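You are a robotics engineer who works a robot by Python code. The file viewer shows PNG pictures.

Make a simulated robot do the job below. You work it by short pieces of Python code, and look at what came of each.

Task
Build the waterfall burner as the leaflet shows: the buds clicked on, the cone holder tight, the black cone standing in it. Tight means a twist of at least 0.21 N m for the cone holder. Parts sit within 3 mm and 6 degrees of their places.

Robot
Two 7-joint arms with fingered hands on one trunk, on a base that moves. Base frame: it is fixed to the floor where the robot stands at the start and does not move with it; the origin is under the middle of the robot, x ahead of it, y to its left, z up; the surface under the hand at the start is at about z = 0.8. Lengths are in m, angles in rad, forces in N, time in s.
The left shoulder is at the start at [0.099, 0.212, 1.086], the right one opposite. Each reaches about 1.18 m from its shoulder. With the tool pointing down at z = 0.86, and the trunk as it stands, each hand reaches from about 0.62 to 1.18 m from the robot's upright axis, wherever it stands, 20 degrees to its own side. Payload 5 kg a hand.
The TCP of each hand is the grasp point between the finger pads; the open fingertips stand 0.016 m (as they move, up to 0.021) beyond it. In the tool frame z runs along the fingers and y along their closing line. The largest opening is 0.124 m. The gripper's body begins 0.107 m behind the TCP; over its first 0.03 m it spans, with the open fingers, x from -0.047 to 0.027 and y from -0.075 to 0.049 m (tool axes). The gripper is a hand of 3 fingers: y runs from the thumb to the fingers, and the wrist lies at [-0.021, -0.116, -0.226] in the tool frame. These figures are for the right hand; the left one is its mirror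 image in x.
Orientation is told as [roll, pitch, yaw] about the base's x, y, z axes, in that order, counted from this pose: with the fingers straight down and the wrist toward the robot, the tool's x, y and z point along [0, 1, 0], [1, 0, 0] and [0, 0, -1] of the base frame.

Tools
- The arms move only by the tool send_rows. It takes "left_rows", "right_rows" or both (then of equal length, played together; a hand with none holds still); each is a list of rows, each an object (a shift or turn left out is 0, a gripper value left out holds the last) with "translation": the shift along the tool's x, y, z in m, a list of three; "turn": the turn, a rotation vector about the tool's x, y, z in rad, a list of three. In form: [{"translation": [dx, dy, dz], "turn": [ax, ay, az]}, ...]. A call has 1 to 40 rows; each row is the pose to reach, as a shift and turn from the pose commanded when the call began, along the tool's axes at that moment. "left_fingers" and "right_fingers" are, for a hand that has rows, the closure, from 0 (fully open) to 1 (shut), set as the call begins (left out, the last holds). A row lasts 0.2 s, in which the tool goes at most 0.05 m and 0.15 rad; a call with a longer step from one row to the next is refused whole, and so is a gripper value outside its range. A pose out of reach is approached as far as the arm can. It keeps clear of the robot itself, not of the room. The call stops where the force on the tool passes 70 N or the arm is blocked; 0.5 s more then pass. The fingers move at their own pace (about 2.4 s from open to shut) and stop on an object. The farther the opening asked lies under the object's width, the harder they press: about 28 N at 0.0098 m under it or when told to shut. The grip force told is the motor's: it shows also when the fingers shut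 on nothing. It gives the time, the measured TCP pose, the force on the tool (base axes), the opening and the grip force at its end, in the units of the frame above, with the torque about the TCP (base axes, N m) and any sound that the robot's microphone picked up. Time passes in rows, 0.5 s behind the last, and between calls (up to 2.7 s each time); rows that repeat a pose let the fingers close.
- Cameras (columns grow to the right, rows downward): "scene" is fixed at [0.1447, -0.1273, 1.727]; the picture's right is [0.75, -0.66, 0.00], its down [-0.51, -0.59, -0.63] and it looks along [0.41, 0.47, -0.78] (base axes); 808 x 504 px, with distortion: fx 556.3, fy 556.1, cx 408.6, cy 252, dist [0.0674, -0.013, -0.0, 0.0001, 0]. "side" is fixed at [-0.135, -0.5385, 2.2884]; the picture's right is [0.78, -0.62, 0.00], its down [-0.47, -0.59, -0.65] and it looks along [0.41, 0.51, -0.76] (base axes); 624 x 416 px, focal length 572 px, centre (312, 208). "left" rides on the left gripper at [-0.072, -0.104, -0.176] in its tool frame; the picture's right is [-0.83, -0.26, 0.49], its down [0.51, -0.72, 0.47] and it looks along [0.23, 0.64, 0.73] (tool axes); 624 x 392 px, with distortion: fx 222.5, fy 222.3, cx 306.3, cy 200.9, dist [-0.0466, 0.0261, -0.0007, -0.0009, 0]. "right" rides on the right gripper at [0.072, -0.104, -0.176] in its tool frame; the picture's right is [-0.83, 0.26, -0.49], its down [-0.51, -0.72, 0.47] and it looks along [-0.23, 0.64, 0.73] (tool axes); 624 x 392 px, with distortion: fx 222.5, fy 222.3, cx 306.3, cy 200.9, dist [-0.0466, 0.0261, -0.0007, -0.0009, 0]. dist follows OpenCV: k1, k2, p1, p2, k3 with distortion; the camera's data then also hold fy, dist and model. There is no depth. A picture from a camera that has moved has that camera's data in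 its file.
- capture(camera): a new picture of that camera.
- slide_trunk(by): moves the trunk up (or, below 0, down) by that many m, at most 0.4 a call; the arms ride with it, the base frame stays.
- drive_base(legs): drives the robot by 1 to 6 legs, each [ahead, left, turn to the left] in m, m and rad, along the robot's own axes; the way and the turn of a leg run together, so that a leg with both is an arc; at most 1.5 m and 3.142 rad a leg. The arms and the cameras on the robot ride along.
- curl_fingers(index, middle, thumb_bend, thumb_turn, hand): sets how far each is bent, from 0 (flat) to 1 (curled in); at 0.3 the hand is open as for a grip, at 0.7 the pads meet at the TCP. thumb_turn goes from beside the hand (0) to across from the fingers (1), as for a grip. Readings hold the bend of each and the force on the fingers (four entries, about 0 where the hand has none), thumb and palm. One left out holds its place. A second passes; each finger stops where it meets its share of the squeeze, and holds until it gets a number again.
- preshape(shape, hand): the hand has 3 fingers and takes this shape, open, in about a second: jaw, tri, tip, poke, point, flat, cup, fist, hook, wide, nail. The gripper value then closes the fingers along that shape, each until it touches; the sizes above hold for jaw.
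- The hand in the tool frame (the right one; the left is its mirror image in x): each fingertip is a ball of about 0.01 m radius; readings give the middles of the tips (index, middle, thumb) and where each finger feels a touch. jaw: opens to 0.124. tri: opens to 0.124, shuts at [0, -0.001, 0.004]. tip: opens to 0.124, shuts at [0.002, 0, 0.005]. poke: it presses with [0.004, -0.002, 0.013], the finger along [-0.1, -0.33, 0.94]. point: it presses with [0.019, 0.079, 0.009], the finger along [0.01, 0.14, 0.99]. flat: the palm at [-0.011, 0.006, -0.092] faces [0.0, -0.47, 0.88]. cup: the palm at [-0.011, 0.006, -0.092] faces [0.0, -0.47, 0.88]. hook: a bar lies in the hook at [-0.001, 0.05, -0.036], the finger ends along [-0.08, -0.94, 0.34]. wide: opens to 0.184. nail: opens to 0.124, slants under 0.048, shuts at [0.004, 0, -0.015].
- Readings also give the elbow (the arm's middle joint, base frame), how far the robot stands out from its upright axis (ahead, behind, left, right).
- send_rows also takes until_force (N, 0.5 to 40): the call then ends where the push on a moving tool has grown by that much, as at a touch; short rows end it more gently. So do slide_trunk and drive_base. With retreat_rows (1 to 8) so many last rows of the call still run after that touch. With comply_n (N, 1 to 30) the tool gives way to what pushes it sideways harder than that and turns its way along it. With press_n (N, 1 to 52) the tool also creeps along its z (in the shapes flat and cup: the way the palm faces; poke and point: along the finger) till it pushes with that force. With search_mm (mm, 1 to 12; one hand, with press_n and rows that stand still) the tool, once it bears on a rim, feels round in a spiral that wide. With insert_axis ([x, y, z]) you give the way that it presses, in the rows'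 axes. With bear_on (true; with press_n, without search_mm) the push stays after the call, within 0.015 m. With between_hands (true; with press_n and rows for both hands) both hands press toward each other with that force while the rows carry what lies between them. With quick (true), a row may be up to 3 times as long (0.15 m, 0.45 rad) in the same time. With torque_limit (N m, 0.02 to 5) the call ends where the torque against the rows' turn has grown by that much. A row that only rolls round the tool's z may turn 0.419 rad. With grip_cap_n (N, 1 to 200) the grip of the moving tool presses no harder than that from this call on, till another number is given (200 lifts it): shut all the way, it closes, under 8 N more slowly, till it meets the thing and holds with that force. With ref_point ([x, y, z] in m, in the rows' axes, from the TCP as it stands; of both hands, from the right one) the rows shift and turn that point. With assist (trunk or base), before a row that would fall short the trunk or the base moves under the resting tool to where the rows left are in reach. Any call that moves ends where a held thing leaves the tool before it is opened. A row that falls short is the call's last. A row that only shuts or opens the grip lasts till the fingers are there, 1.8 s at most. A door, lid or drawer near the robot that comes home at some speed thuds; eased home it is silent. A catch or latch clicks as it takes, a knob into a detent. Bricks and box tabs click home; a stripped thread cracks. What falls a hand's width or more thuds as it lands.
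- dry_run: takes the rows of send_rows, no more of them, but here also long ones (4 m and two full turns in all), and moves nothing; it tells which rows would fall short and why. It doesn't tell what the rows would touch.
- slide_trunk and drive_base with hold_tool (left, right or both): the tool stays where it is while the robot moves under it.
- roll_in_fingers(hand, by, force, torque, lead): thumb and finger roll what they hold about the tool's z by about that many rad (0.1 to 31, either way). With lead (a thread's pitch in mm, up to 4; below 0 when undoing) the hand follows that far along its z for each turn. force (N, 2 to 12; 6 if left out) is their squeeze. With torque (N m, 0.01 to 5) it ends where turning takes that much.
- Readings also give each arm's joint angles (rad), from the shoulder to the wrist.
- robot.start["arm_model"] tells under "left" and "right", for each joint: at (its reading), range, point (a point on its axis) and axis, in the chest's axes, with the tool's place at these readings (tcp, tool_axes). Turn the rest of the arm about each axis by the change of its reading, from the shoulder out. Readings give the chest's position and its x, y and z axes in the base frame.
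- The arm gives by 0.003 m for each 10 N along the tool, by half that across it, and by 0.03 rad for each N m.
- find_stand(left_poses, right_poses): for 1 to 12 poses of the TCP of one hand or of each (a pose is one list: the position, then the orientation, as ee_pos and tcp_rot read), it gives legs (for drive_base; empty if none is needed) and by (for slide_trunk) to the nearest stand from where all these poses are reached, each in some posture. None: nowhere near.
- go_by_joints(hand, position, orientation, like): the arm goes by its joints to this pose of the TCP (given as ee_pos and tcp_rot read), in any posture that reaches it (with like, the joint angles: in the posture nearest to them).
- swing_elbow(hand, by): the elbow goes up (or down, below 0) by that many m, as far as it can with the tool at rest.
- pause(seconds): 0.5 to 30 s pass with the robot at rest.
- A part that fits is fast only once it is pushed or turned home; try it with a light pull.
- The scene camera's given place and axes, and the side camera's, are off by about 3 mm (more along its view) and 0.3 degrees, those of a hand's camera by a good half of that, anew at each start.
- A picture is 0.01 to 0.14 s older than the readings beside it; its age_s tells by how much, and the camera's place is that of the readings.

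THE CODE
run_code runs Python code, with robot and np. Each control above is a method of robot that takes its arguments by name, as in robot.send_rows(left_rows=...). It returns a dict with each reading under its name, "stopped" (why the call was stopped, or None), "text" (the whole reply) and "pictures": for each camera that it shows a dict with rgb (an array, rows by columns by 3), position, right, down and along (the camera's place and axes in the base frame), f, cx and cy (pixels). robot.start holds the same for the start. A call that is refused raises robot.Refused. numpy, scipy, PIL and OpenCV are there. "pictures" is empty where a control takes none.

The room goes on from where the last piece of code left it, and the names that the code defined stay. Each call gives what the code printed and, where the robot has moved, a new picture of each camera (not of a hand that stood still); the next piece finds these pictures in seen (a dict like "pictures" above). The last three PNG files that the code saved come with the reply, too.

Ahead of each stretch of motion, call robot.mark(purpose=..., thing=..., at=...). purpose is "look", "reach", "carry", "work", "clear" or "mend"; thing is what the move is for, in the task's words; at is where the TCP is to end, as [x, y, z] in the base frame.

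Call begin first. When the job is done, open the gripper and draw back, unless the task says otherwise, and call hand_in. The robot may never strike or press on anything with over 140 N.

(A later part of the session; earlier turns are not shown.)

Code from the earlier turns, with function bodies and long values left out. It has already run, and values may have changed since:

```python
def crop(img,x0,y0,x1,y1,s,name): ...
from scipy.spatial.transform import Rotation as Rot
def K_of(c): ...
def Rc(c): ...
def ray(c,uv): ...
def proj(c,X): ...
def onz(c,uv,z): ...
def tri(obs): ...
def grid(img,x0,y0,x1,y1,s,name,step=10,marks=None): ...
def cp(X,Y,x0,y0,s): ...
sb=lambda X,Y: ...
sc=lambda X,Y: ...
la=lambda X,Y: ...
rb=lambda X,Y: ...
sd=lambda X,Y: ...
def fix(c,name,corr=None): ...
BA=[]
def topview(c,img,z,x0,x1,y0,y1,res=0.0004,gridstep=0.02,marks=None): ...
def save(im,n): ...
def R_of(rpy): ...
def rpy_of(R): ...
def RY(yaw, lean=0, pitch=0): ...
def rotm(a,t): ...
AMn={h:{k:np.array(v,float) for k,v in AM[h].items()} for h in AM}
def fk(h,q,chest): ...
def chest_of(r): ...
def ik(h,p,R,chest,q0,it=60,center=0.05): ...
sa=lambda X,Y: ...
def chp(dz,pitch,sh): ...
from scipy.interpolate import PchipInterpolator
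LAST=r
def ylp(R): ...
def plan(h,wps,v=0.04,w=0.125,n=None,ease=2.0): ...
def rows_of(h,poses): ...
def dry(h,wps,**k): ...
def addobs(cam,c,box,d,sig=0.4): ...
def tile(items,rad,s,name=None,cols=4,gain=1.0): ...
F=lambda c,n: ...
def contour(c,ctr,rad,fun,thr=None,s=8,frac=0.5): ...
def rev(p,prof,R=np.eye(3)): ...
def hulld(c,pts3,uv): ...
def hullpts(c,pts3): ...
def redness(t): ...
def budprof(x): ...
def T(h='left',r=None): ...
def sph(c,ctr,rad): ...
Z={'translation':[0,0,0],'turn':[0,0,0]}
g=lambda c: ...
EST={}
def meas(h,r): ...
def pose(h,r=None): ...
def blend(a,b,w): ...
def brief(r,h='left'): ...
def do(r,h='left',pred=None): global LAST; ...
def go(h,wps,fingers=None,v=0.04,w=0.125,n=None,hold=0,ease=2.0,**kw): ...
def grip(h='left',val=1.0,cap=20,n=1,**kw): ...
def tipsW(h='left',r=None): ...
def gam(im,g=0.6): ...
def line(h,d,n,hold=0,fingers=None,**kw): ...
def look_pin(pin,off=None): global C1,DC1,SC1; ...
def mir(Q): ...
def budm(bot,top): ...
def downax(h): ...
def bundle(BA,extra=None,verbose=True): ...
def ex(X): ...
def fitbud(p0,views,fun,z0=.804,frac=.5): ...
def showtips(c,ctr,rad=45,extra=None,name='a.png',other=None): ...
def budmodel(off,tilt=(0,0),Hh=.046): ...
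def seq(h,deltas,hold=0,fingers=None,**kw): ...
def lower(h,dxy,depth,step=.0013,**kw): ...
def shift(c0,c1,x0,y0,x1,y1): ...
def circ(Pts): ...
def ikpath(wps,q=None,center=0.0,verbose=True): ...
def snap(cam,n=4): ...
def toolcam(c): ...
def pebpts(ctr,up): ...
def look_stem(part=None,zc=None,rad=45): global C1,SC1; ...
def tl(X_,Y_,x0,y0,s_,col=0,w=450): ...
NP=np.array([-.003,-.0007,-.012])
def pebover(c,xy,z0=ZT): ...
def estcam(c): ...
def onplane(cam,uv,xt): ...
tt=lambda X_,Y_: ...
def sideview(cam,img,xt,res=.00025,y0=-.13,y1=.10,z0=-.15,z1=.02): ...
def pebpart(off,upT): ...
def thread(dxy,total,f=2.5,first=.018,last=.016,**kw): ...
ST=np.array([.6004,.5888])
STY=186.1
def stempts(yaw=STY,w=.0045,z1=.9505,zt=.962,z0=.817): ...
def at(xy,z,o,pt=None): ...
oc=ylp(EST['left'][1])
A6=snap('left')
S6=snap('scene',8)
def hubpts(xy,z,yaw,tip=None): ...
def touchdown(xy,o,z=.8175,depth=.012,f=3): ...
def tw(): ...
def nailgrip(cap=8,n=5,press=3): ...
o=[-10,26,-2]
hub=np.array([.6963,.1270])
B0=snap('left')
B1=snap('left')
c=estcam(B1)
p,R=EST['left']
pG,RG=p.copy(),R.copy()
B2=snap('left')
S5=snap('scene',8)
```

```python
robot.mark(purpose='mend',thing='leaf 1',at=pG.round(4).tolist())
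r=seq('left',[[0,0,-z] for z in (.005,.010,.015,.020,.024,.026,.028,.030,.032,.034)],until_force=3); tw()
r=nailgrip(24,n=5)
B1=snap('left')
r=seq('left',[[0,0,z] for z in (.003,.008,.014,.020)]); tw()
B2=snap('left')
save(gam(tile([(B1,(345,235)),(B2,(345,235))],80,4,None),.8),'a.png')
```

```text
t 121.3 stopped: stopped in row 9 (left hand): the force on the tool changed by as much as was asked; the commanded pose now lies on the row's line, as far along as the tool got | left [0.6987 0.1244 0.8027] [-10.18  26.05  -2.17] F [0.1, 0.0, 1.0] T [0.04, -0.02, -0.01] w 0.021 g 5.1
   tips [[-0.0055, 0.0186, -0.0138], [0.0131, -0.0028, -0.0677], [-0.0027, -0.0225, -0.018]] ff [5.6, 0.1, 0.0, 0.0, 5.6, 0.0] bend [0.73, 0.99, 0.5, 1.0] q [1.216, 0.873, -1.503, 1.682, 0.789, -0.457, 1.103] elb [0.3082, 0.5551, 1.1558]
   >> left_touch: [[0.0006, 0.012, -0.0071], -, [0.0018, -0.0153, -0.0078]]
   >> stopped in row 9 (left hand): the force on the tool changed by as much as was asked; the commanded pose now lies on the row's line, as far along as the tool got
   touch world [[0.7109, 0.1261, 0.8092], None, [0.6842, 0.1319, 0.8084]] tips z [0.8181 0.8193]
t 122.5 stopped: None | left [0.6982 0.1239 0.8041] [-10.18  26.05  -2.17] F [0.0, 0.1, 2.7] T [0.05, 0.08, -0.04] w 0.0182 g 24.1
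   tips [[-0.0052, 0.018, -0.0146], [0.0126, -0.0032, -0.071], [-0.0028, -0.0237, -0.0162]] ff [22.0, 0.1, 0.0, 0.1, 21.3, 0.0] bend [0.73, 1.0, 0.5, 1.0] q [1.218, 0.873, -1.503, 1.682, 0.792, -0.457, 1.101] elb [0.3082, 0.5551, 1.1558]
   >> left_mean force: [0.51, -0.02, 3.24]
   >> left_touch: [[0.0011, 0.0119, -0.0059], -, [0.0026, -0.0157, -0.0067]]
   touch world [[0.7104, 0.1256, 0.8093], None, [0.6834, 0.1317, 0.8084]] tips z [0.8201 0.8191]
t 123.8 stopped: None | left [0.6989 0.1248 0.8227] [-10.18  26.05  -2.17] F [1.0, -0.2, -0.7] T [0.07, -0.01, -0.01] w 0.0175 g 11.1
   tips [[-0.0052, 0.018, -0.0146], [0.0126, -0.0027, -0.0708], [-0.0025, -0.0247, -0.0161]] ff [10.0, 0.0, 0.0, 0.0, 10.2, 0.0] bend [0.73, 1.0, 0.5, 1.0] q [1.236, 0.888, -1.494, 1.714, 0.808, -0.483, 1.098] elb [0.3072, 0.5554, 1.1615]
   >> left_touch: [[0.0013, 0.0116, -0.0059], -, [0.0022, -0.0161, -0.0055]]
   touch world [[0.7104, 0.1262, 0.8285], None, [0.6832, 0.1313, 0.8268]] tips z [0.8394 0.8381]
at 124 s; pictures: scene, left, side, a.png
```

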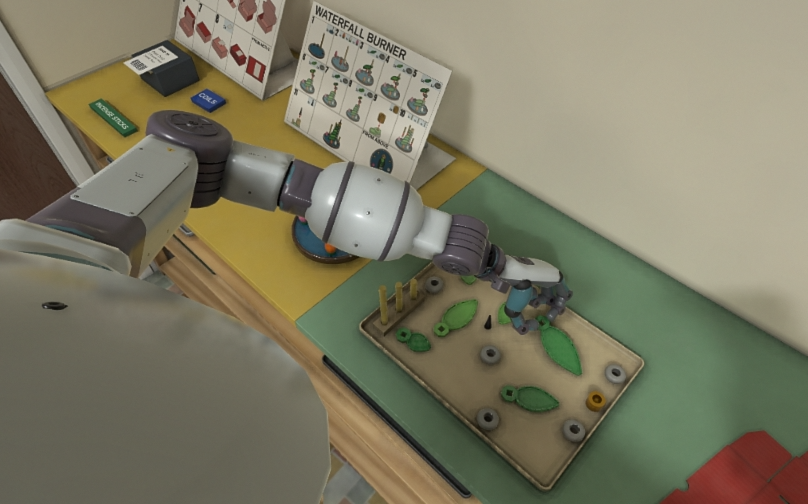

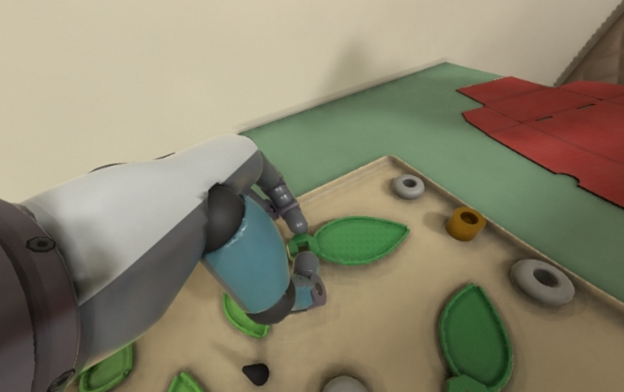

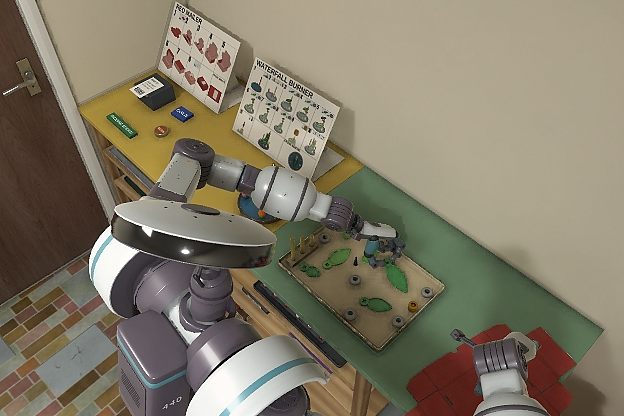

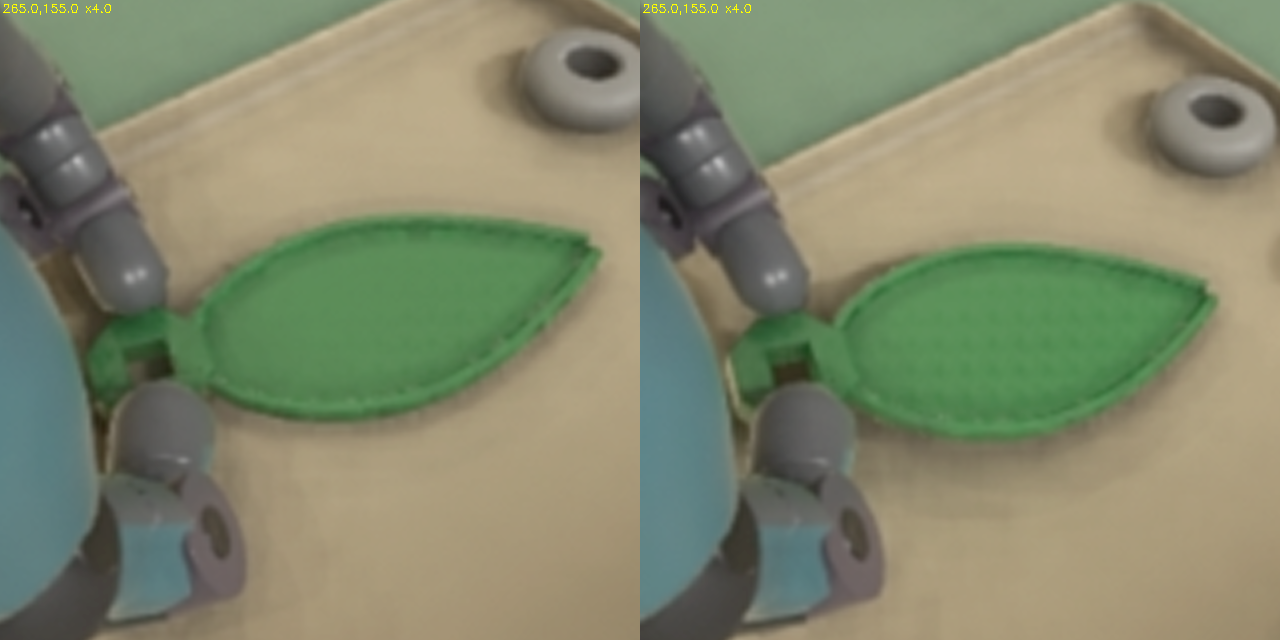

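```python
ch=chest_of(LAST); rng=np.random.default_rng(0)
lo,hi=AMn['left']['range'].T
def sols(p,o,n=40,ch=None,h='left'):
    ch=ch or chest_of(LAST); out=[]
    for i in range(n):
        q0=np.r_[1.2,1.1,-1.4,1.5,0,0,0]+np.r_[rng.normal(0,.3,4),rng.uniform(-2.6,2.6),rng.uniform(-1.8,1.8),rng.uniform(-2.8,2.8)]
        q,e,m,el=ik(h,np.array(p),RY(*o),ch,np.clip(q0,lo+.05,hi-.05),it=45,center=0.02)
        if e<1.5e-3 and el[2]>1.05: out.append((m,q,el))
    out.sort(key=lambda t:-t[0]); res=[]
    for m,q,el in out:
        if all(np.abs(q[4:]-r_[1][4:]).max()>1.5 for r_ in res): res.append((m,q,el))
    return res
for nm,p,o in [('stem hi',[.59,.588,.97],[96,18]),('stem lo',[.59,.588,.825],[96,18]),('L1',[.695,.115,.80],[170,18]),('L2',[.56,.246,.80],[-88,18]),('L3',[.56,.067,.80],[217,15]),('L4',[.705,.194,.80],[99,10]),('L5',[.491,.272,.80],[196,0]),('L6',[.687,.311,.80],[139,0])]:
    print(nm)
    for m,q,el in sols(p,o,24): print('   %.2f'%m,q.round(2),el.round(2))
```

```text
stem hi
   0.48 [ 1.9   1.38 -2.04  1.98 -2.38  1.5  -0.59] [0.16 0.67 1.34]
   0.43 [ 1.39  1.39 -1.46  1.98  0.71 -1.57  2.48] [0.14 0.68 1.3 ]
stem lo
   0.45 [ 0.98  1.26 -1.24  1.81  0.52 -1.45  2.55] [0.16 0.66 1.22]
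   0.37 [ 1.67  1.24 -2.09  1.81 -2.49  1.32 -0.39] [0.21 0.65 1.3 ]
L1
   0.33 [ 1.68  0.11 -2.23  0.92 -1.12  1.65  0.65] [0.5  0.23 1.25]
   0.32 [ 1.65  0.13 -2.14  0.92  1.94 -1.69 -2.47] [0.5  0.24 1.24]
L2
   0.91 [ 1.29  0.94 -1.52  1.52 -1.1   1.09  2.  ] [0.3  0.58 1.19]
   0.86 [ 1.2   0.94 -1.39  1.52  1.97 -1.14 -1.11] [0.29 0.58 1.17]
L3
   0.65 [ 1.56  0.44 -1.89  1.37 -1.06  1.36  1.51] [0.46 0.39 1.22]
   0.48 [ 1.38  0.47 -1.6   1.37  1.87 -1.52 -1.56] [0.43 0.4  1.15]
L4
   0.42 [ 1.68  0.44 -2.09  1.5  -1.99  1.59 -0.14] [0.47 0.39 1.26]
   0.11 [ 1.29  0.51 -1.49  1.5   0.72 -1.9   2.77] [0.41 0.42 1.13]
L5
   0.63 [ 1.56  0.89 -1.91  1.7   1.91 -1.38 -2.17] [0.35 0.56 1.25]
   0.58 [ 1.48  0.91 -1.8   1.7  -1.28  1.43  0.99] [0.33 0.57 1.23]
L6
   0.41 [ 1.72  0.52 -2.14  1.23 -1.45  1.59 -0.02] [0.46 0.42 1.28]
at 124 s; pictures: none, as the robot has not moved
```

```python
r=seq('left',[[0,0,-z] for z in (.005,.010,.014,.017,.019,.021,.023)],until_force=3); tw()
r=grip(val=0.715,cap=None,n=1)
A6=snap('left'); c=estcam(A6)
save(topview(c,A6['rgb'],0.8115,0.655,0.735,0.0,0.155,res=.00014,gridstep=.01),'a.png')
q0=np.array(LAST['left_joint angles']); ch=chest_of(LAST)
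o=[170,18,0]
qa,e,m,el=ik('left',EST['left'][0]+[0,0,.10],EST['left'][1],ch,q0,center=0)
qb,e,m,el=ik('left',at([.695,.116],.90,o),RY(*o),ch,np.array([1.68,0.11,-2.23,0.92,-1.12,1.65,0.65]),center=0.02); print(qa,qb,e,m)
for t in np.linspace(0,1,11):
    p,R,pts,_=fk('left',qa+(qb-qa)*t,ch); print(round(t,1),p.round(3),ylp(R).round(0),'wrist',pts[5].round(2),'elb',pts[3].round(2))
```

```text
t 125.6 stopped: stopped in row 7 (left hand): the force on the tool changed by as much as was asked; the commanded pose now lies on the row's line, as far along as the tool got | left [0.6986 0.1234 0.8037] [-10.18  26.05  -2.17] F [-0.5, -0.1, 0.3] T [0.02, 0.03, 0.01] w 0.0178 g 15.9
   tips [[-0.0052, 0.018, -0.0146], [0.0126, -0.0027, -0.0708], [-0.0027, -0.0231, -0.0165]] ff [14.8, 0.0, 0.0, 0.1, 15.0, 0.0] bend [0.73, 1.0, 0.5, 1.0] q [1.21, 0.873, -1.491, 1.684, 0.794, -0.464, 1.094] elb [0.3045, 0.5553, 1.1556]
   >> left_touch: [[0.0015, 0.0125, -0.006], -, [0.0019, -0.0155, -0.0057]]
   >> stopped in row 7 (left hand): the force on the tool changed by as much as was asked; the commanded pose now lies on the row's line, as far along as the tool got
   touch world [[0.7114, 0.1254, 0.8089], None, [0.6838, 0.1301, 0.8075]] tips z [0.8197 0.8189]
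t 126.8 stopped: None | left [0.6985 0.1234 0.8037] [-10.18  26.05  -2.17] F [0.3, 0.6, 0.0] T [0.01, 0.02, 0.0] w 0.0353 g 0.1
   tips [[-0.0048, 0.0279, -0.0142], [0.012, -0.0039, -0.0592], [-0.0028, -0.0292, -0.0161]] ff [0.0, 0.0, 0.0, 0.0, 0.0, 0.0] bend [0.7, 0.94, 0.5, 1.0] q [1.21, 0.873, -1.489, 1.684, 0.792, -0.464, 1.094] elb [0.3045, 0.5553, 1.1556]
   >> left_mean force: [-0.04, 0.02, -0.1]
[ 1.3295  0.943  -1.4735  1.8292  0.8963 -0.5893  1.0893] [ 1.7582  0.2083 -2.0752  1.0873 -1.1886  1.7682  0.7499] 4.800986851982887e-16 0.23893473289291434
0.0 [0.699 0.123 0.904] [-10.  26.  -2.] wrist [0.6  0.26 1.09] elb [0.31 0.58 1.2 ]
0.1 [0.744 0.077 0.925] [-27.  21. -19.] wrist [0.62 0.24 1.08] elb [0.34 0.55 1.2 ]
0.2 [0.765 0.024 0.946] [-44.  12. -32.] wrist [0.64 0.21 1.07] elb [0.36 0.53 1.2 ]
0.3 [ 0.76  -0.028  0.959] [-60.   1. -39.] wrist [0.66 0.18 1.06] elb [0.39 0.5  1.21]
0.4 [ 0.736 -0.071  0.957] [-76. -11. -41.] wrist [0.68 0.16 1.06] elb [0.41 0.47 1.21]
0.5 [ 0.701 -0.095  0.939] [-96. -21. -36.] wrist [0.7  0.13 1.05] elb [0.44 0.44 1.22]
0.6 [ 0.667 -0.095  0.908] [-118.  -26.  -26.] wrist [0.72 0.11 1.05] elb [0.46 0.41 1.23]
0.7 [ 0.644 -0.067  0.875] [-142.  -24.  -14.] wrist [0.74 0.08 1.06] elb [0.47 0.38 1.25]
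0.8 [ 0.641 -0.015  0.852] [-162.  -15.   -5.] wrist [0.76 0.06 1.07] elb [0.49 0.35 1.26]
0.9 [0.659 0.051 0.853] [-178.    0.   -0.] wrist [0.78 0.03 1.08] elb [0.5  0.31 1.28]
1.0 [0.694 0.117 0.888] [170.  18.   0.] wrist [0.79 0.01 1.1 ] elb [0.51 0.28 1.3 ]
at 127 s; pictures: scene, left, side, a.png
```

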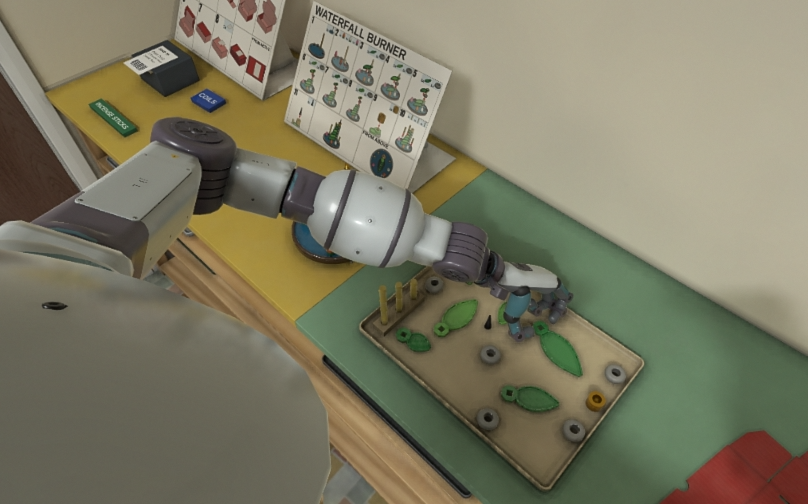

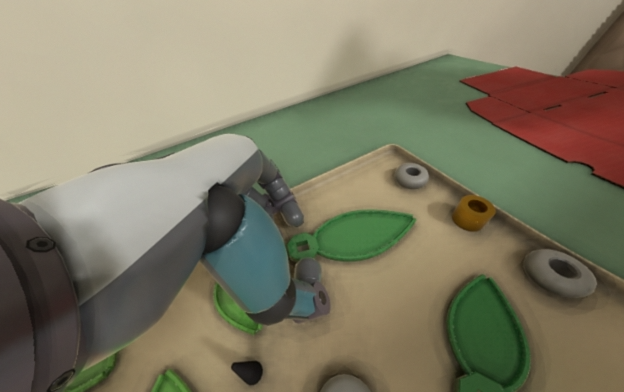

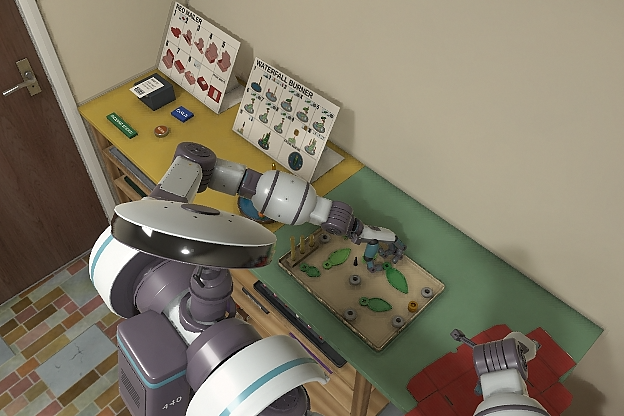

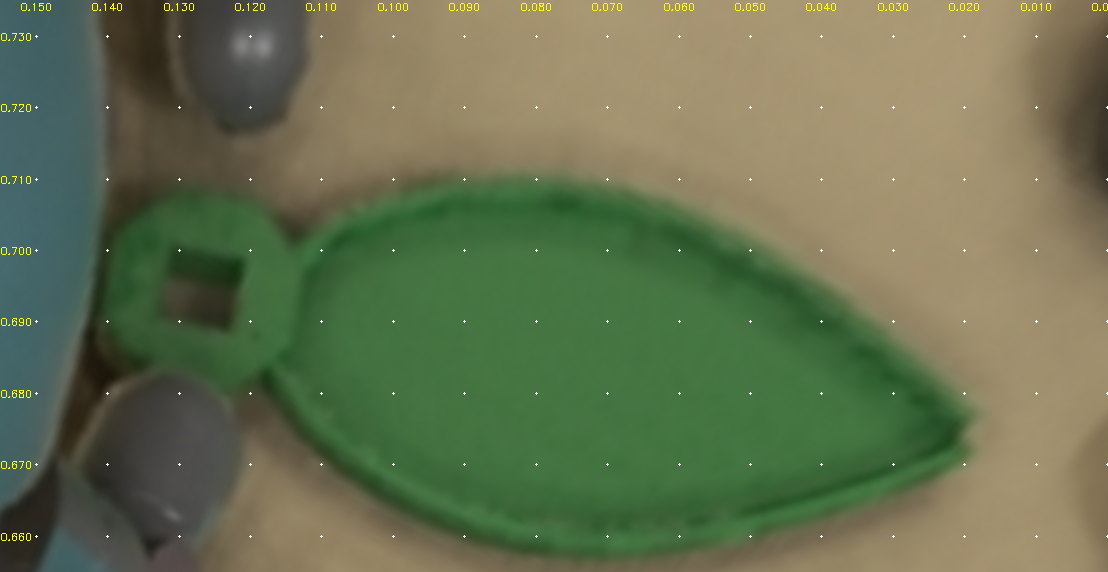

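```python
robot.mark(purpose='mend',thing='leaf 1',at=[0.693,0.116,0.80])
p=EST['left'][0]
r=go('left',[(p+[0,0,.05],[-10,26,-2]),([.72,.09,.93],[-25,22,-12])],v=0.04)
o=[170,18,0]; tp=at([.693,.116],.92,o)
try:
    r=do(robot.go_by_joints(hand='left',position=tp.tolist(),orientation=rpy_of(RY(*o)).tolist(),like=qb.tolist()),'left',(tp,RY(*o)))
except robot.Refused as e: print('refused',e)
```

```text
t 128.8 stopped: None | left [0.7198 0.0915 0.9312] [-24.96  22.11 -12.26] F [0.2, 0.2, -0.7] T [0.04, 0.0, 0.01] w 0.0352 g 0.0
   tips [[-0.0048, 0.0279, -0.0142], [0.0139, -0.0049, -0.0567], [-0.0028, -0.0292, -0.0161]] ff [0.1, 0.0, 0.1, 0.0, 0.0, 0.1] bend [0.7, 0.93, 0.5, 1.0] q [1.379, 0.904, -1.501, 1.798, 0.929, -0.466, 0.873] elb [0.3266, 0.5631, 1.2083]
t 132.8 stopped: None | left [0.6931 0.1164 0.9087] [170.    17.76  -0.18] F [0.1, 0.1, -0.4] T [-0.05, 0.06, 0.05] w 0.035 g 0.1
   tips [[-0.0048, 0.0279, -0.0142], [0.0122, -0.0049, -0.0554], [-0.0028, -0.0292, -0.0161]] ff [0.0, 0.1, 0.0, 0.0, 0.0, 0.0] bend [0.7, 0.93, 0.5, 1.0] q [1.772, 0.225, -2.046, 1.114, -1.194, 1.798, 0.763] elb [0.5045, 0.2894, 1.3063]
at 133 s; pictures: scene, left, side
```

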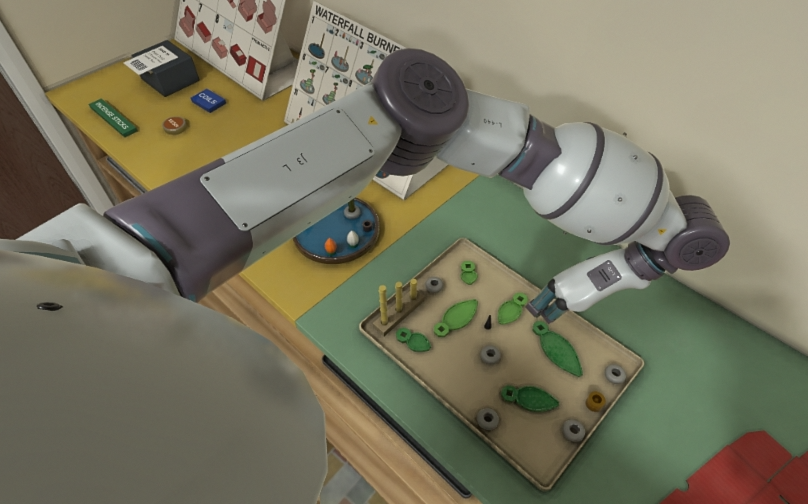

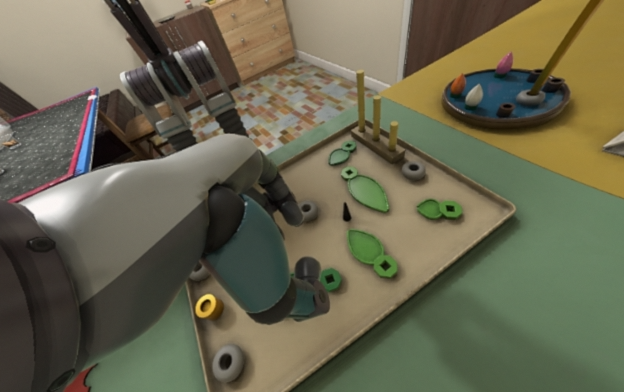

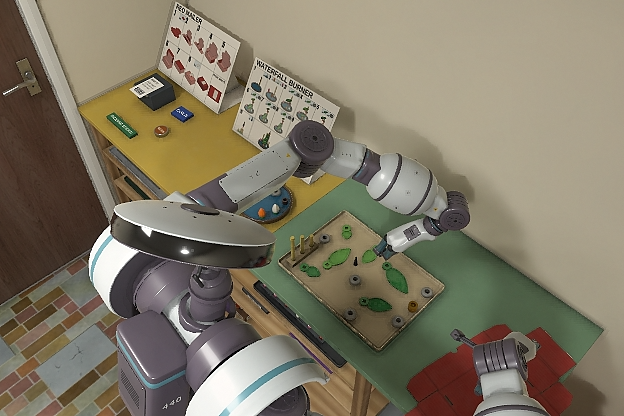

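```python
A7=snap('left',6); S7=snap('scene',8)
crop(A7['rgb'],290,110,480,310,6,'a.png')
crop(A7['rgb'],430,30,600,140,6,'b.png')
save(topview(F(S7,'scene'),S7['rgb'],0.8115,0.655,0.735,0.0,0.155,res=.00014,gridstep=.01),'c.png')
```

```text
at 133 s; pictures: a.png, b.png, c.png
```

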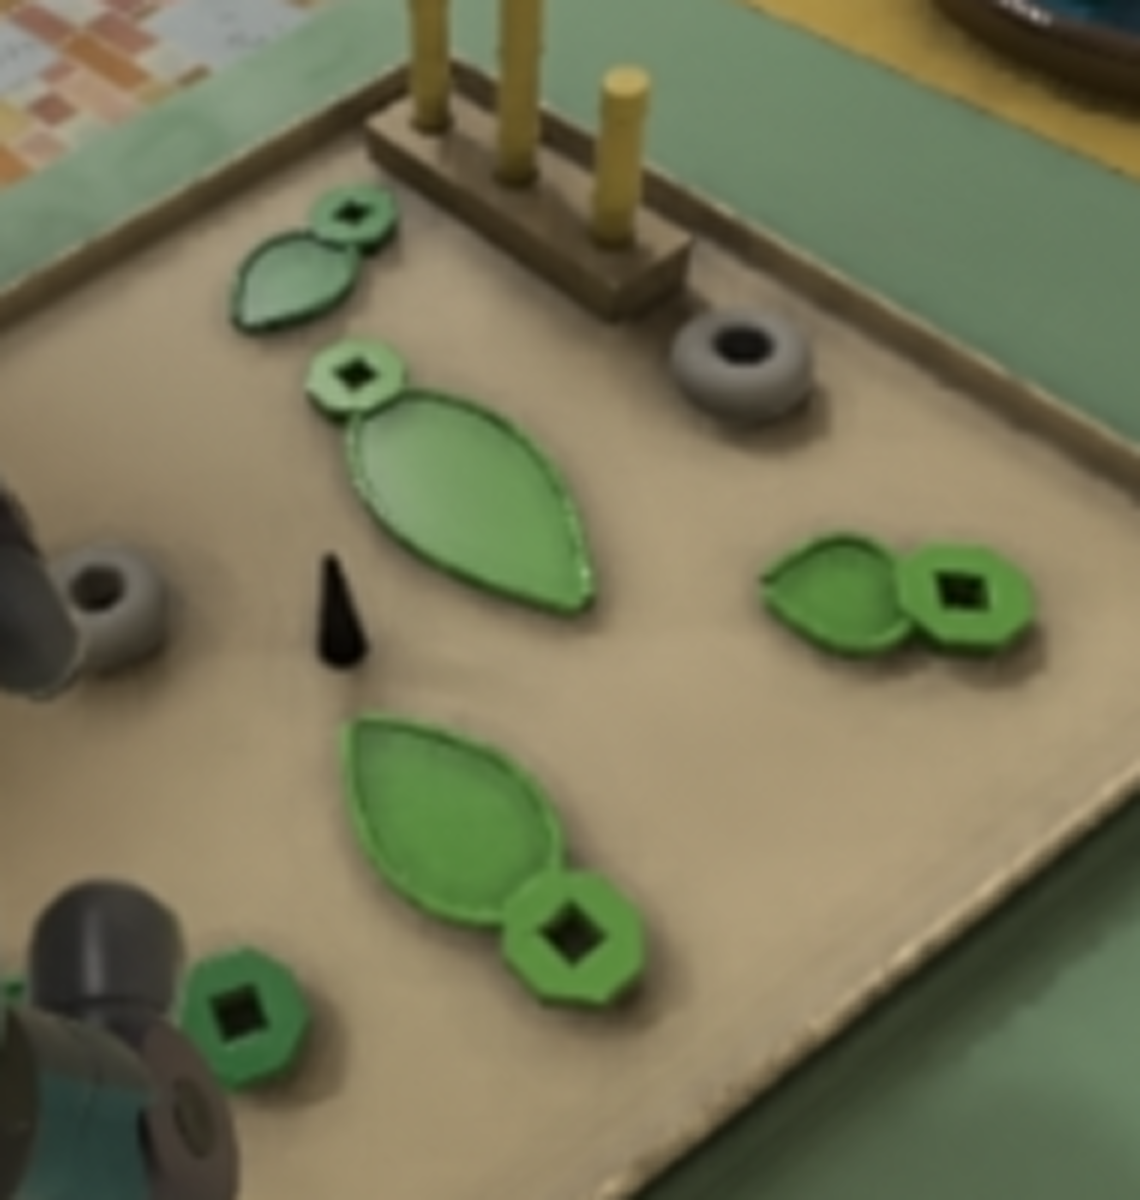

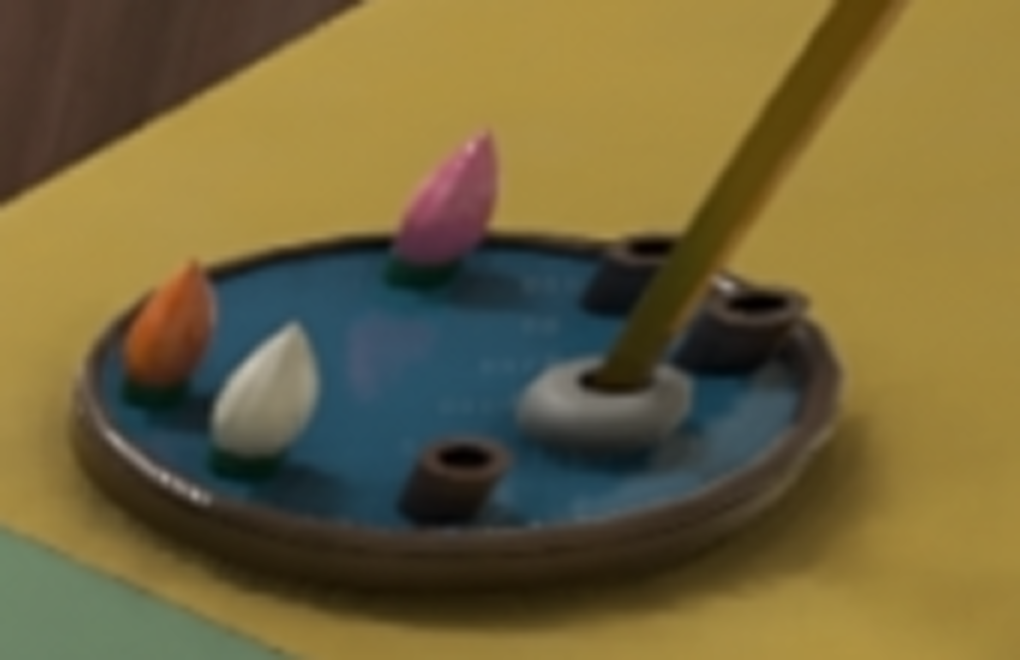

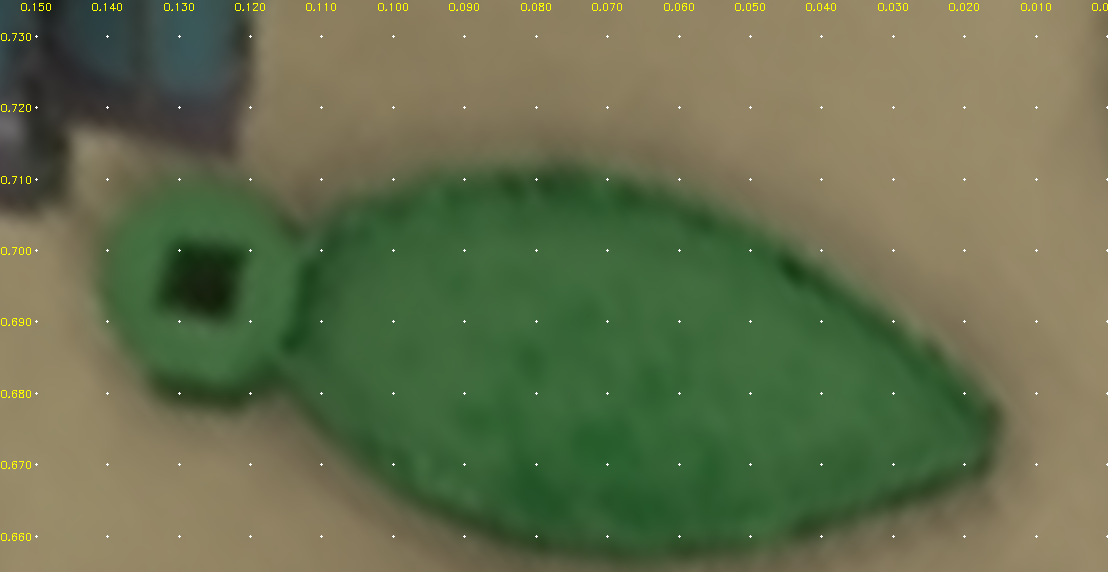

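```python
addobs('left',A7,(290,110,6),dict(L5=(353,213),L2=(355,372),L6=(962,592),L4=(573,933),P1=(745,345),P2=(96,586),conetip=(330,554),reedS=(626,80)),0.35)
addobs('left',A7,(430,30,6),dict(sockR=(463,457),sockM=(757,303)),0.5)
X=bundle(BA,ex,False); print({k:X[k].round(4).tolist() for k in X})
_plan=plan
def ylpn(R,ref):
    o=ylp(R); o[0]+=360*round((ref-o[0])/360); return o
def plan(h,wps,v=0.04,w=0.125,n=None,ease=2.0):
    p0,Rs=pose(h)
    W=[np.r_[p0,ylpn(Rs,wps[0][1][0])]]
    for p,o in wps:
        o=list(o)+[0]*(3-len(o)); W.append(np.r_[p,o])
    W=np.array(W,float)
    d=np.maximum(np.linalg.norm(np.diff(W[:,:3],axis=0),axis=1)/v,np.radians(np.linalg.norm(np.diff(W[:,3:],axis=0),axis=1))/w)+1e-3
    s=np.r_[0,np.cumsum(d)]
    f=PchipInterpolator(s,W) if len(W)>2 else (lambda t:W[0]+np.outer(t/s[-1],W[1]-W[0]))
    ss=np.linspace(0,s[-1],600);Q=f(ss)
    dd=np.maximum(np.linalg.norm(np.diff(Q[:,:3],axis=0),axis=1)/v,np.radians(np.linalg.norm(np.diff(Q[:,3:],axis=0),axis=1))/w)+1e-9
    L=np.r_[0,np.cumsum(dd)]
    N=n or max(2,int(np.ceil(L[-1]+ease)))
    t=np.arange(N)+.5; sp=np.minimum(1,np.minimum(t,N-t)/max(ease,1e-3)); u=np.cumsum(sp)/sp.sum()*L[-1]
    Q=f(np.interp(u,L,ss))
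    return [(q[:3],RY(*q[3:])) for q in Q]
NAIL=np.array([-.0045,-.001,-.006])
def touchdown(xy,o,z=.812,depth=.011,f=3,pt=NAIL):
    p0,R0_=EST['left']; o0=ylpn(R0_,o[0]); o=np.array(o,float); t=at(xy,z,o,pt)
    ps=[]
    for k,kk in zip((.2,.5,.8,1),(.5,1,1,1)):
        oo=o0+(o-o0)*kk; pp=np.r_[p0[:2]+(t[:2]-p0[:2])*kk,p0[2]+(t[2]-p0[2])*k]; ps.append((pp,RY(*oo)))
    ps+=[(t-[0,0,.0017*k],RY(*o)) for k in range(1,int(depth/.0017)+1)]
    r=do(robot.send_rows(left_rows=rows_of('left',ps),until_force=f),'left',ps[-1]); tw(); return r
def dirv(a): return np.array([np.cos(np.radians(a)),np.sin(np.radians(a))])
hub=np.array([.6955,.1268]); ly=258.7; o=[ly-90,18,-1]
neck=hub+.0105*dirv(ly)
r=go('left',[(at(neck,.826,o,NAIL),o)],v=.03,hold=1)
A7=snap('left'); c=estcam(A7)
save(gam(tile([(c,np.r_[hub,.812],hubpts(hub,.8115,ly,.111),40),(F(A7,'left'),np.r_[hub,.812],hubpts(hub,.8115,ly,.111),40)],40,8,None),.7),'a.png')
```

```text
{'scene': array([-0.0002,  0.002 ,  0.0029,  0.0038,  0.0009,  0.0053]), 'side': array([ 0.0007, -0.    , -0.0015, -0.0024, -0.0013,  0.0008]), 'left': array([ 0.0009,  0.0012,  0.0045,  0.0045,  0.0011, -0.001 ]), 'right': array([ 0.0017, -0.0002, -0.0016,  0.0015, -0.0015, -0.0005])} rms 0.5523939625609473
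{'L1': [0.6977, 0.1274, 0.8105], 'L2': [0.5515, 0.2467, 0.8106], 'L3': [0.5539, 0.0752, 0.8105], 'L4': [0.7172, 0.1959, 0.8105], 'L5': [0.4895, 0.2844, 0.8105], 'L6': [0.6963, 0.3207, 0.8105], 'P1': [0.6118, 0.3315, 0.8172], 'P2': [0.5823, 0.1486, 0.8174], 'P3': [0.508, 0.1568, 0.8171], 'P4': [0.4917, 0.0675, 0.8173], 'P5': [0.586, -0.0375, 0.8172], 'P6': [0.723, -0.0202, 0.8171], 'conetip': [0.6261, 0.1954, 0.8425], 'holder': [0.6529, -0.0302, 0.8236], 'orangetip': [0.5497, 0.2934, 0.8524], 'pinO': [0.5034, 0.5319, 0.8199], 'pinP': [0.5103, 0.6389, 0.8199], 'pinW': [0.5503, 0.5186, 0.8199], 'pinktip': [0.7026, 0.2493, 0.8474], 'reedL': [0.4768, 0.3244, 0.9273], 'reedM': [0.517, 0.3288, 0.8995], 'reedS': [0.5563, 0.3322, 0.8709], 'sockL': [0.5616, 0.6542, 0.83], 'sockM': [0.6011, 0.6384, 0.83], 'sockR': [0.6006, 0.5344, 0.8299], 'stemtip': [0.6006, 0.5894, 0.9615]}
t 134.2 stopped: None | left [0.6926 0.1161 0.8195] [168.51  18.1   -1.09] F [-0.5, 0.8, 0.7] T [0.04, 0.04, 0.0] w 0.035 g 0.0
   tips [[-0.0048, 0.0279, -0.0142], [0.0122, -0.0049, -0.0554], [-0.0028, -0.0292, -0.0161]] ff [0.0, 0.0, 0.0, 0.1, 0.0, 0.0] bend [0.7, 0.93, 0.5, 1.0] q [1.644, 0.152, -2.075, 0.953, -1.251, 1.747, 0.681] elb [0.5001, 0.2567, 1.2413]
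at 134 s; pictures: scene, left, side, a.png
```

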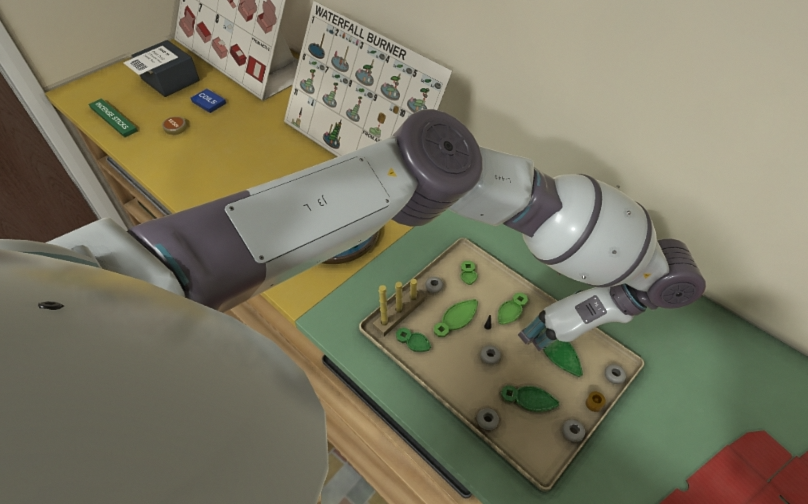

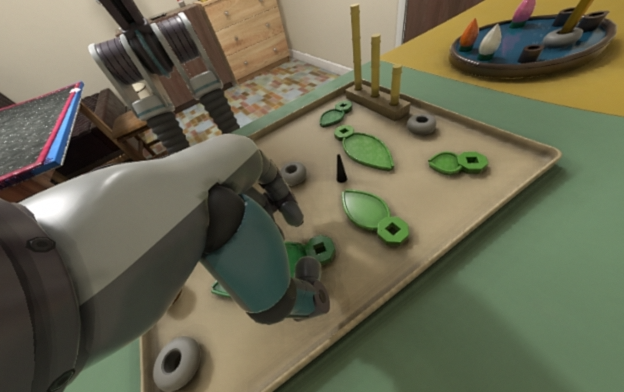

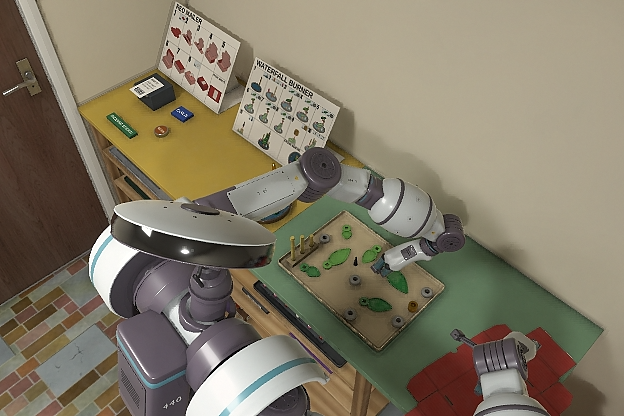

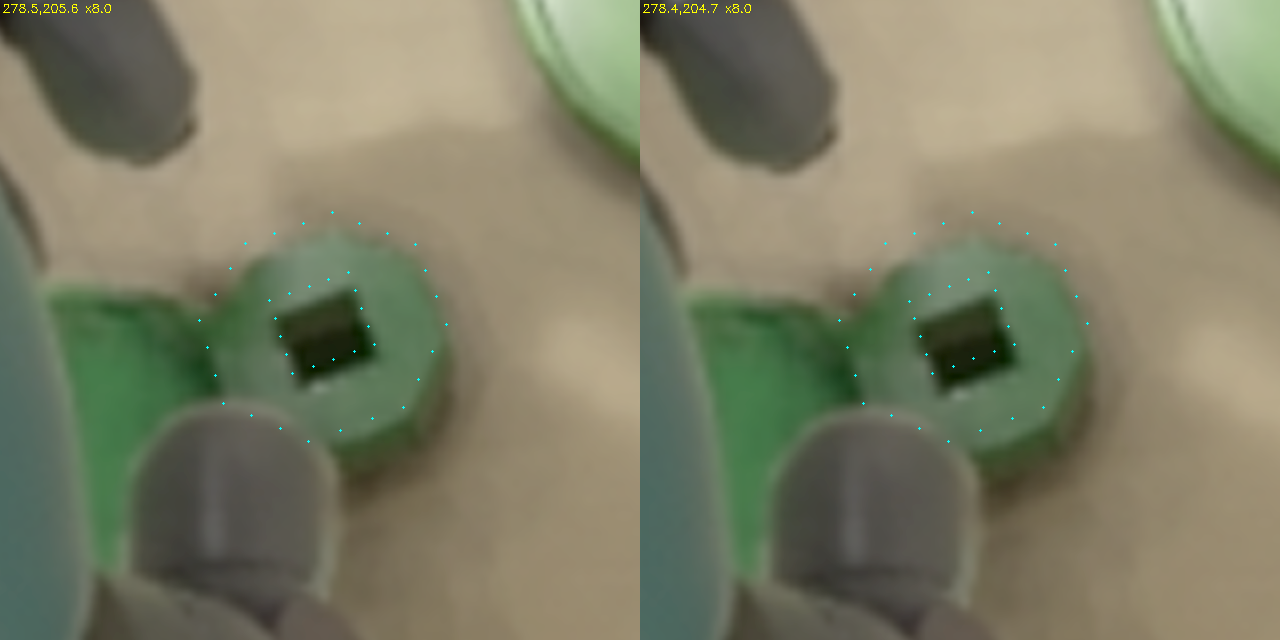

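```python
tc=toolcam(A7)
for uv in [(278.5+135/8,205.6+163/8),(278.5+195/8,205.6+127/8)]: print('index nail corner',onz(tc,uv,-.0062))
ZH=.8108
h1=onz(c,(278.5+326/8,205.6+339/8),ZH); print(h1)
hub=h1[:2]; neck=hub+.0108*dirv(ly)
r=touchdown(neck,o)
B0=snap('left')
r=nailgrip(12,n=6)
B1=snap('left')
save(gam(tile([(estcam(B),np.r_[hub,.812],hubpts(hub,ZH,ly,.111),40) for B in (B0,B1)],40,8,None),.7),'a.png')
```

```text
index nail corner [ 0.001   0.0207 -0.0062]
index nail corner [-0.0079  0.0208 -0.0062]
[0.6975 0.1263 0.8108]
t 136.6 stopped: stopped in row 10 (left hand): the force on the tool changed by as much as was asked; the commanded pose now lies on the row's line, as far along as the tool got | left [0.6927 0.1133 0.8004] [168.65  17.93  -0.84] F [0.0, 0.3, 0.8] T [-0.01, -0.05, 0.01] w 0.0351 g 0.0
   tips [[-0.0048, 0.0279, -0.0142], [0.0122, -0.0049, -0.0554], [-0.0023, -0.028, -0.016]] ff [0.0, 0.1, 0.1, 0.0, 1.0, 0.0] bend [0.7, 0.93, 0.5, 1.0] q [1.616, 0.131, -2.079, 0.902, -1.264, 1.737, 0.66] elb [0.4958, 0.2425, 1.229]
   >> left_touch: [-, -, [0.003, -0.0259, -0.0067]]
   >> stopped in row 10 (left hand): the force on the tool changed by as much as was asked; the commanded pose now lies on the row's line, as far along as the tool got
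   touch world [None, None, [0.7172, 0.1035, 0.8055]] tips z [0.8158 0.8159]
t 139.2 stopped: None | left [0.6926 0.1132 0.8002] [168.61  18.1   -0.96] F [-0.3, 0.4, 3.1] T [-0.01, -0.03, 0.04] w 0.0186 g 12.2
   tips [[-0.0044, 0.017, -0.0144], [0.0132, -0.0032, -0.0702], [-0.0024, -0.0218, -0.0175]] ff [9.0, 0.0, 0.0, 0.0, 8.9, 0.0] bend [0.73, 1.0, 0.5, 1.0] q [1.614, 0.131, -2.079, 0.901, -1.264, 1.737, 0.66] elb [0.4921, 0.2439, 1.2282]
   >> left_mean force: [0.13, 0.63, 3.56]
   >> left_touch: [[-0.0054, 0.0123, -0.0066], -, [-0.005, -0.0157, -0.0076]]
   touch world [[0.6812, 0.1186, 0.8083], None, [0.7086, 0.1125, 0.8087]] tips z [0.8155 0.8172]
at 139 s; pictures: scene, left, side, a.png
```

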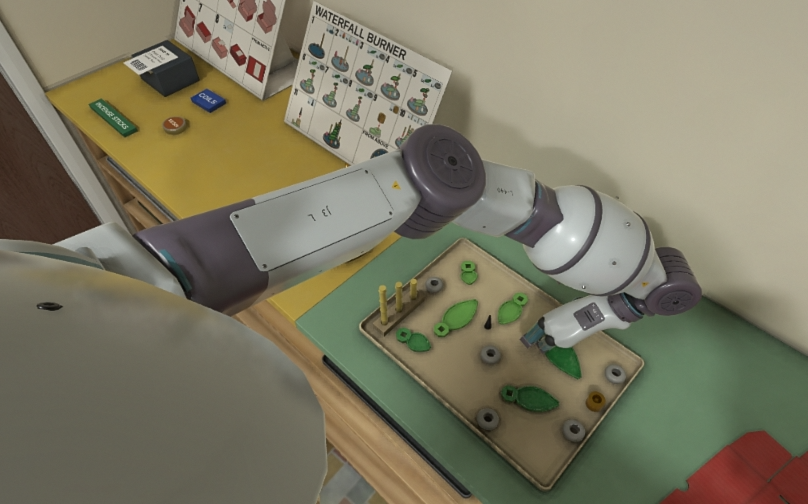

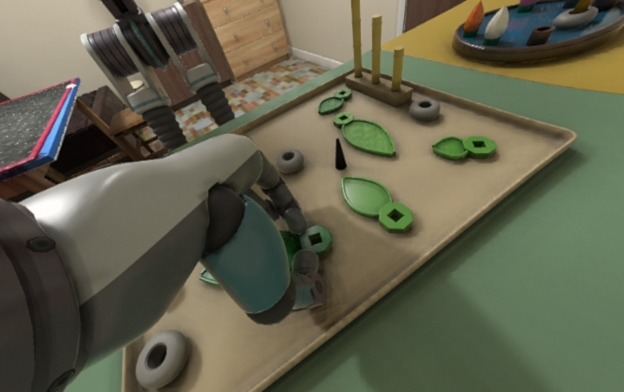

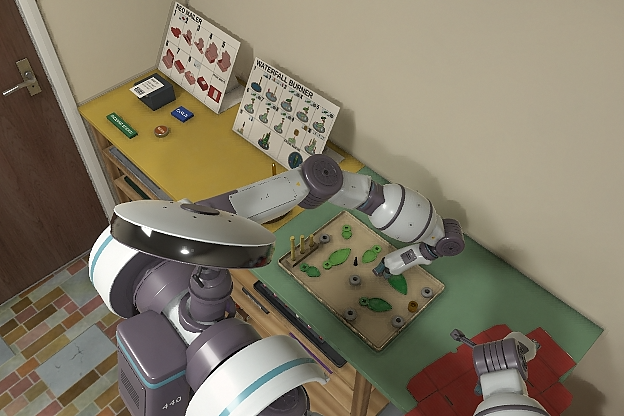

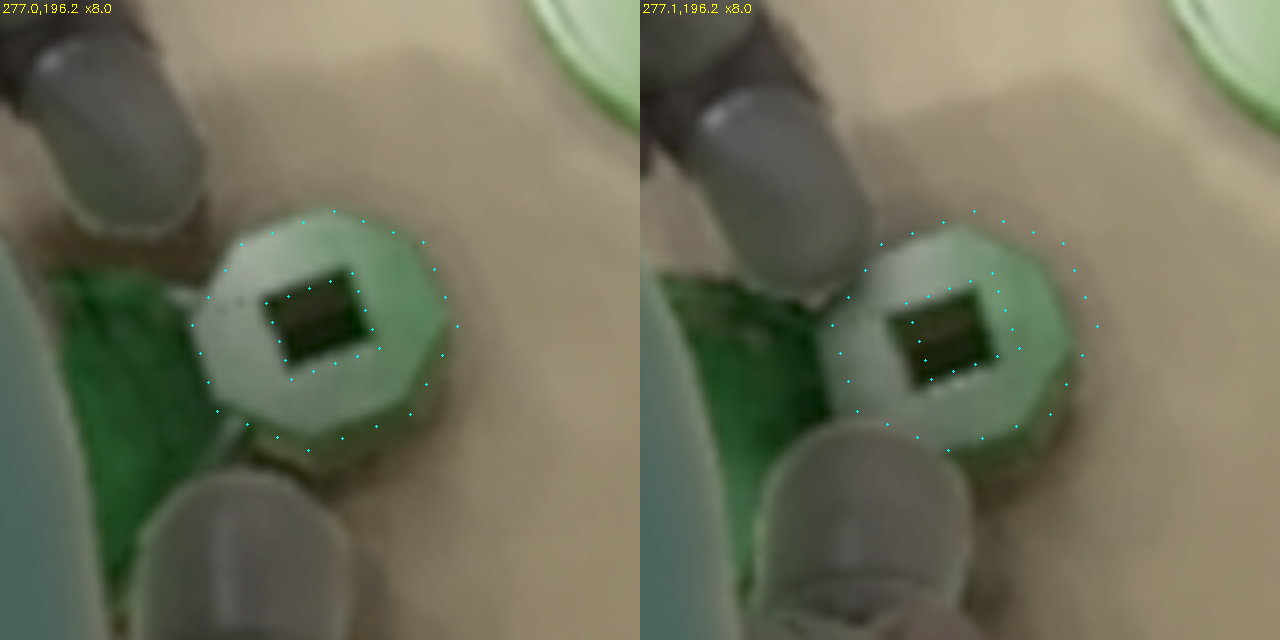

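```python
robot.mark(purpose='carry',thing='leaf 1',at=[0.59,0.588,0.825])
pG,RG=EST['left']
r=seq('left',[[0,0,z] for z in (.003,.008,.015,.023,.031)]); tw()
B2=snap('left'); S5=snap('scene',8)
save(gam(tile([(B1,(270,250)),(B2,(270,250))],80,4,None),.6),'a.png')
save(gam(tile([(B1,(313,240)),(B2,(313,240))],32,10,None),.7),'b.png')
```

```text
t 140.6 stopped: None | left [0.6919 0.1138 0.8305] [168.65  18.1   -0.84] F [0.4, 0.9, 0.2] T [0.0, -0.03, 0.02] w 0.0185 g 5.7
   tips [[-0.0057, 0.0178, -0.0146], [0.013, -0.0029, -0.0706], [-0.0024, -0.0218, -0.0175]] ff [4.3, 0.0, 0.0, 0.1, 3.4, 0.0] bend [0.73, 1.0, 0.5, 1.0] q [1.658, 0.161, -2.065, 0.974, -1.251, 1.758, 0.693] elb [0.4986, 0.2565, 1.2517]
   >> left_touch: [[-0.0056, 0.0121, -0.0061], -, [-0.0073, -0.0161, -0.0067]]
   touch world [[0.6811, 0.1192, 0.8386], None, [0.7091, 0.1151, 0.8392]] tips z [0.8468 0.8479]
at 141 s; pictures: scene, left, side, a.png, b.png
```

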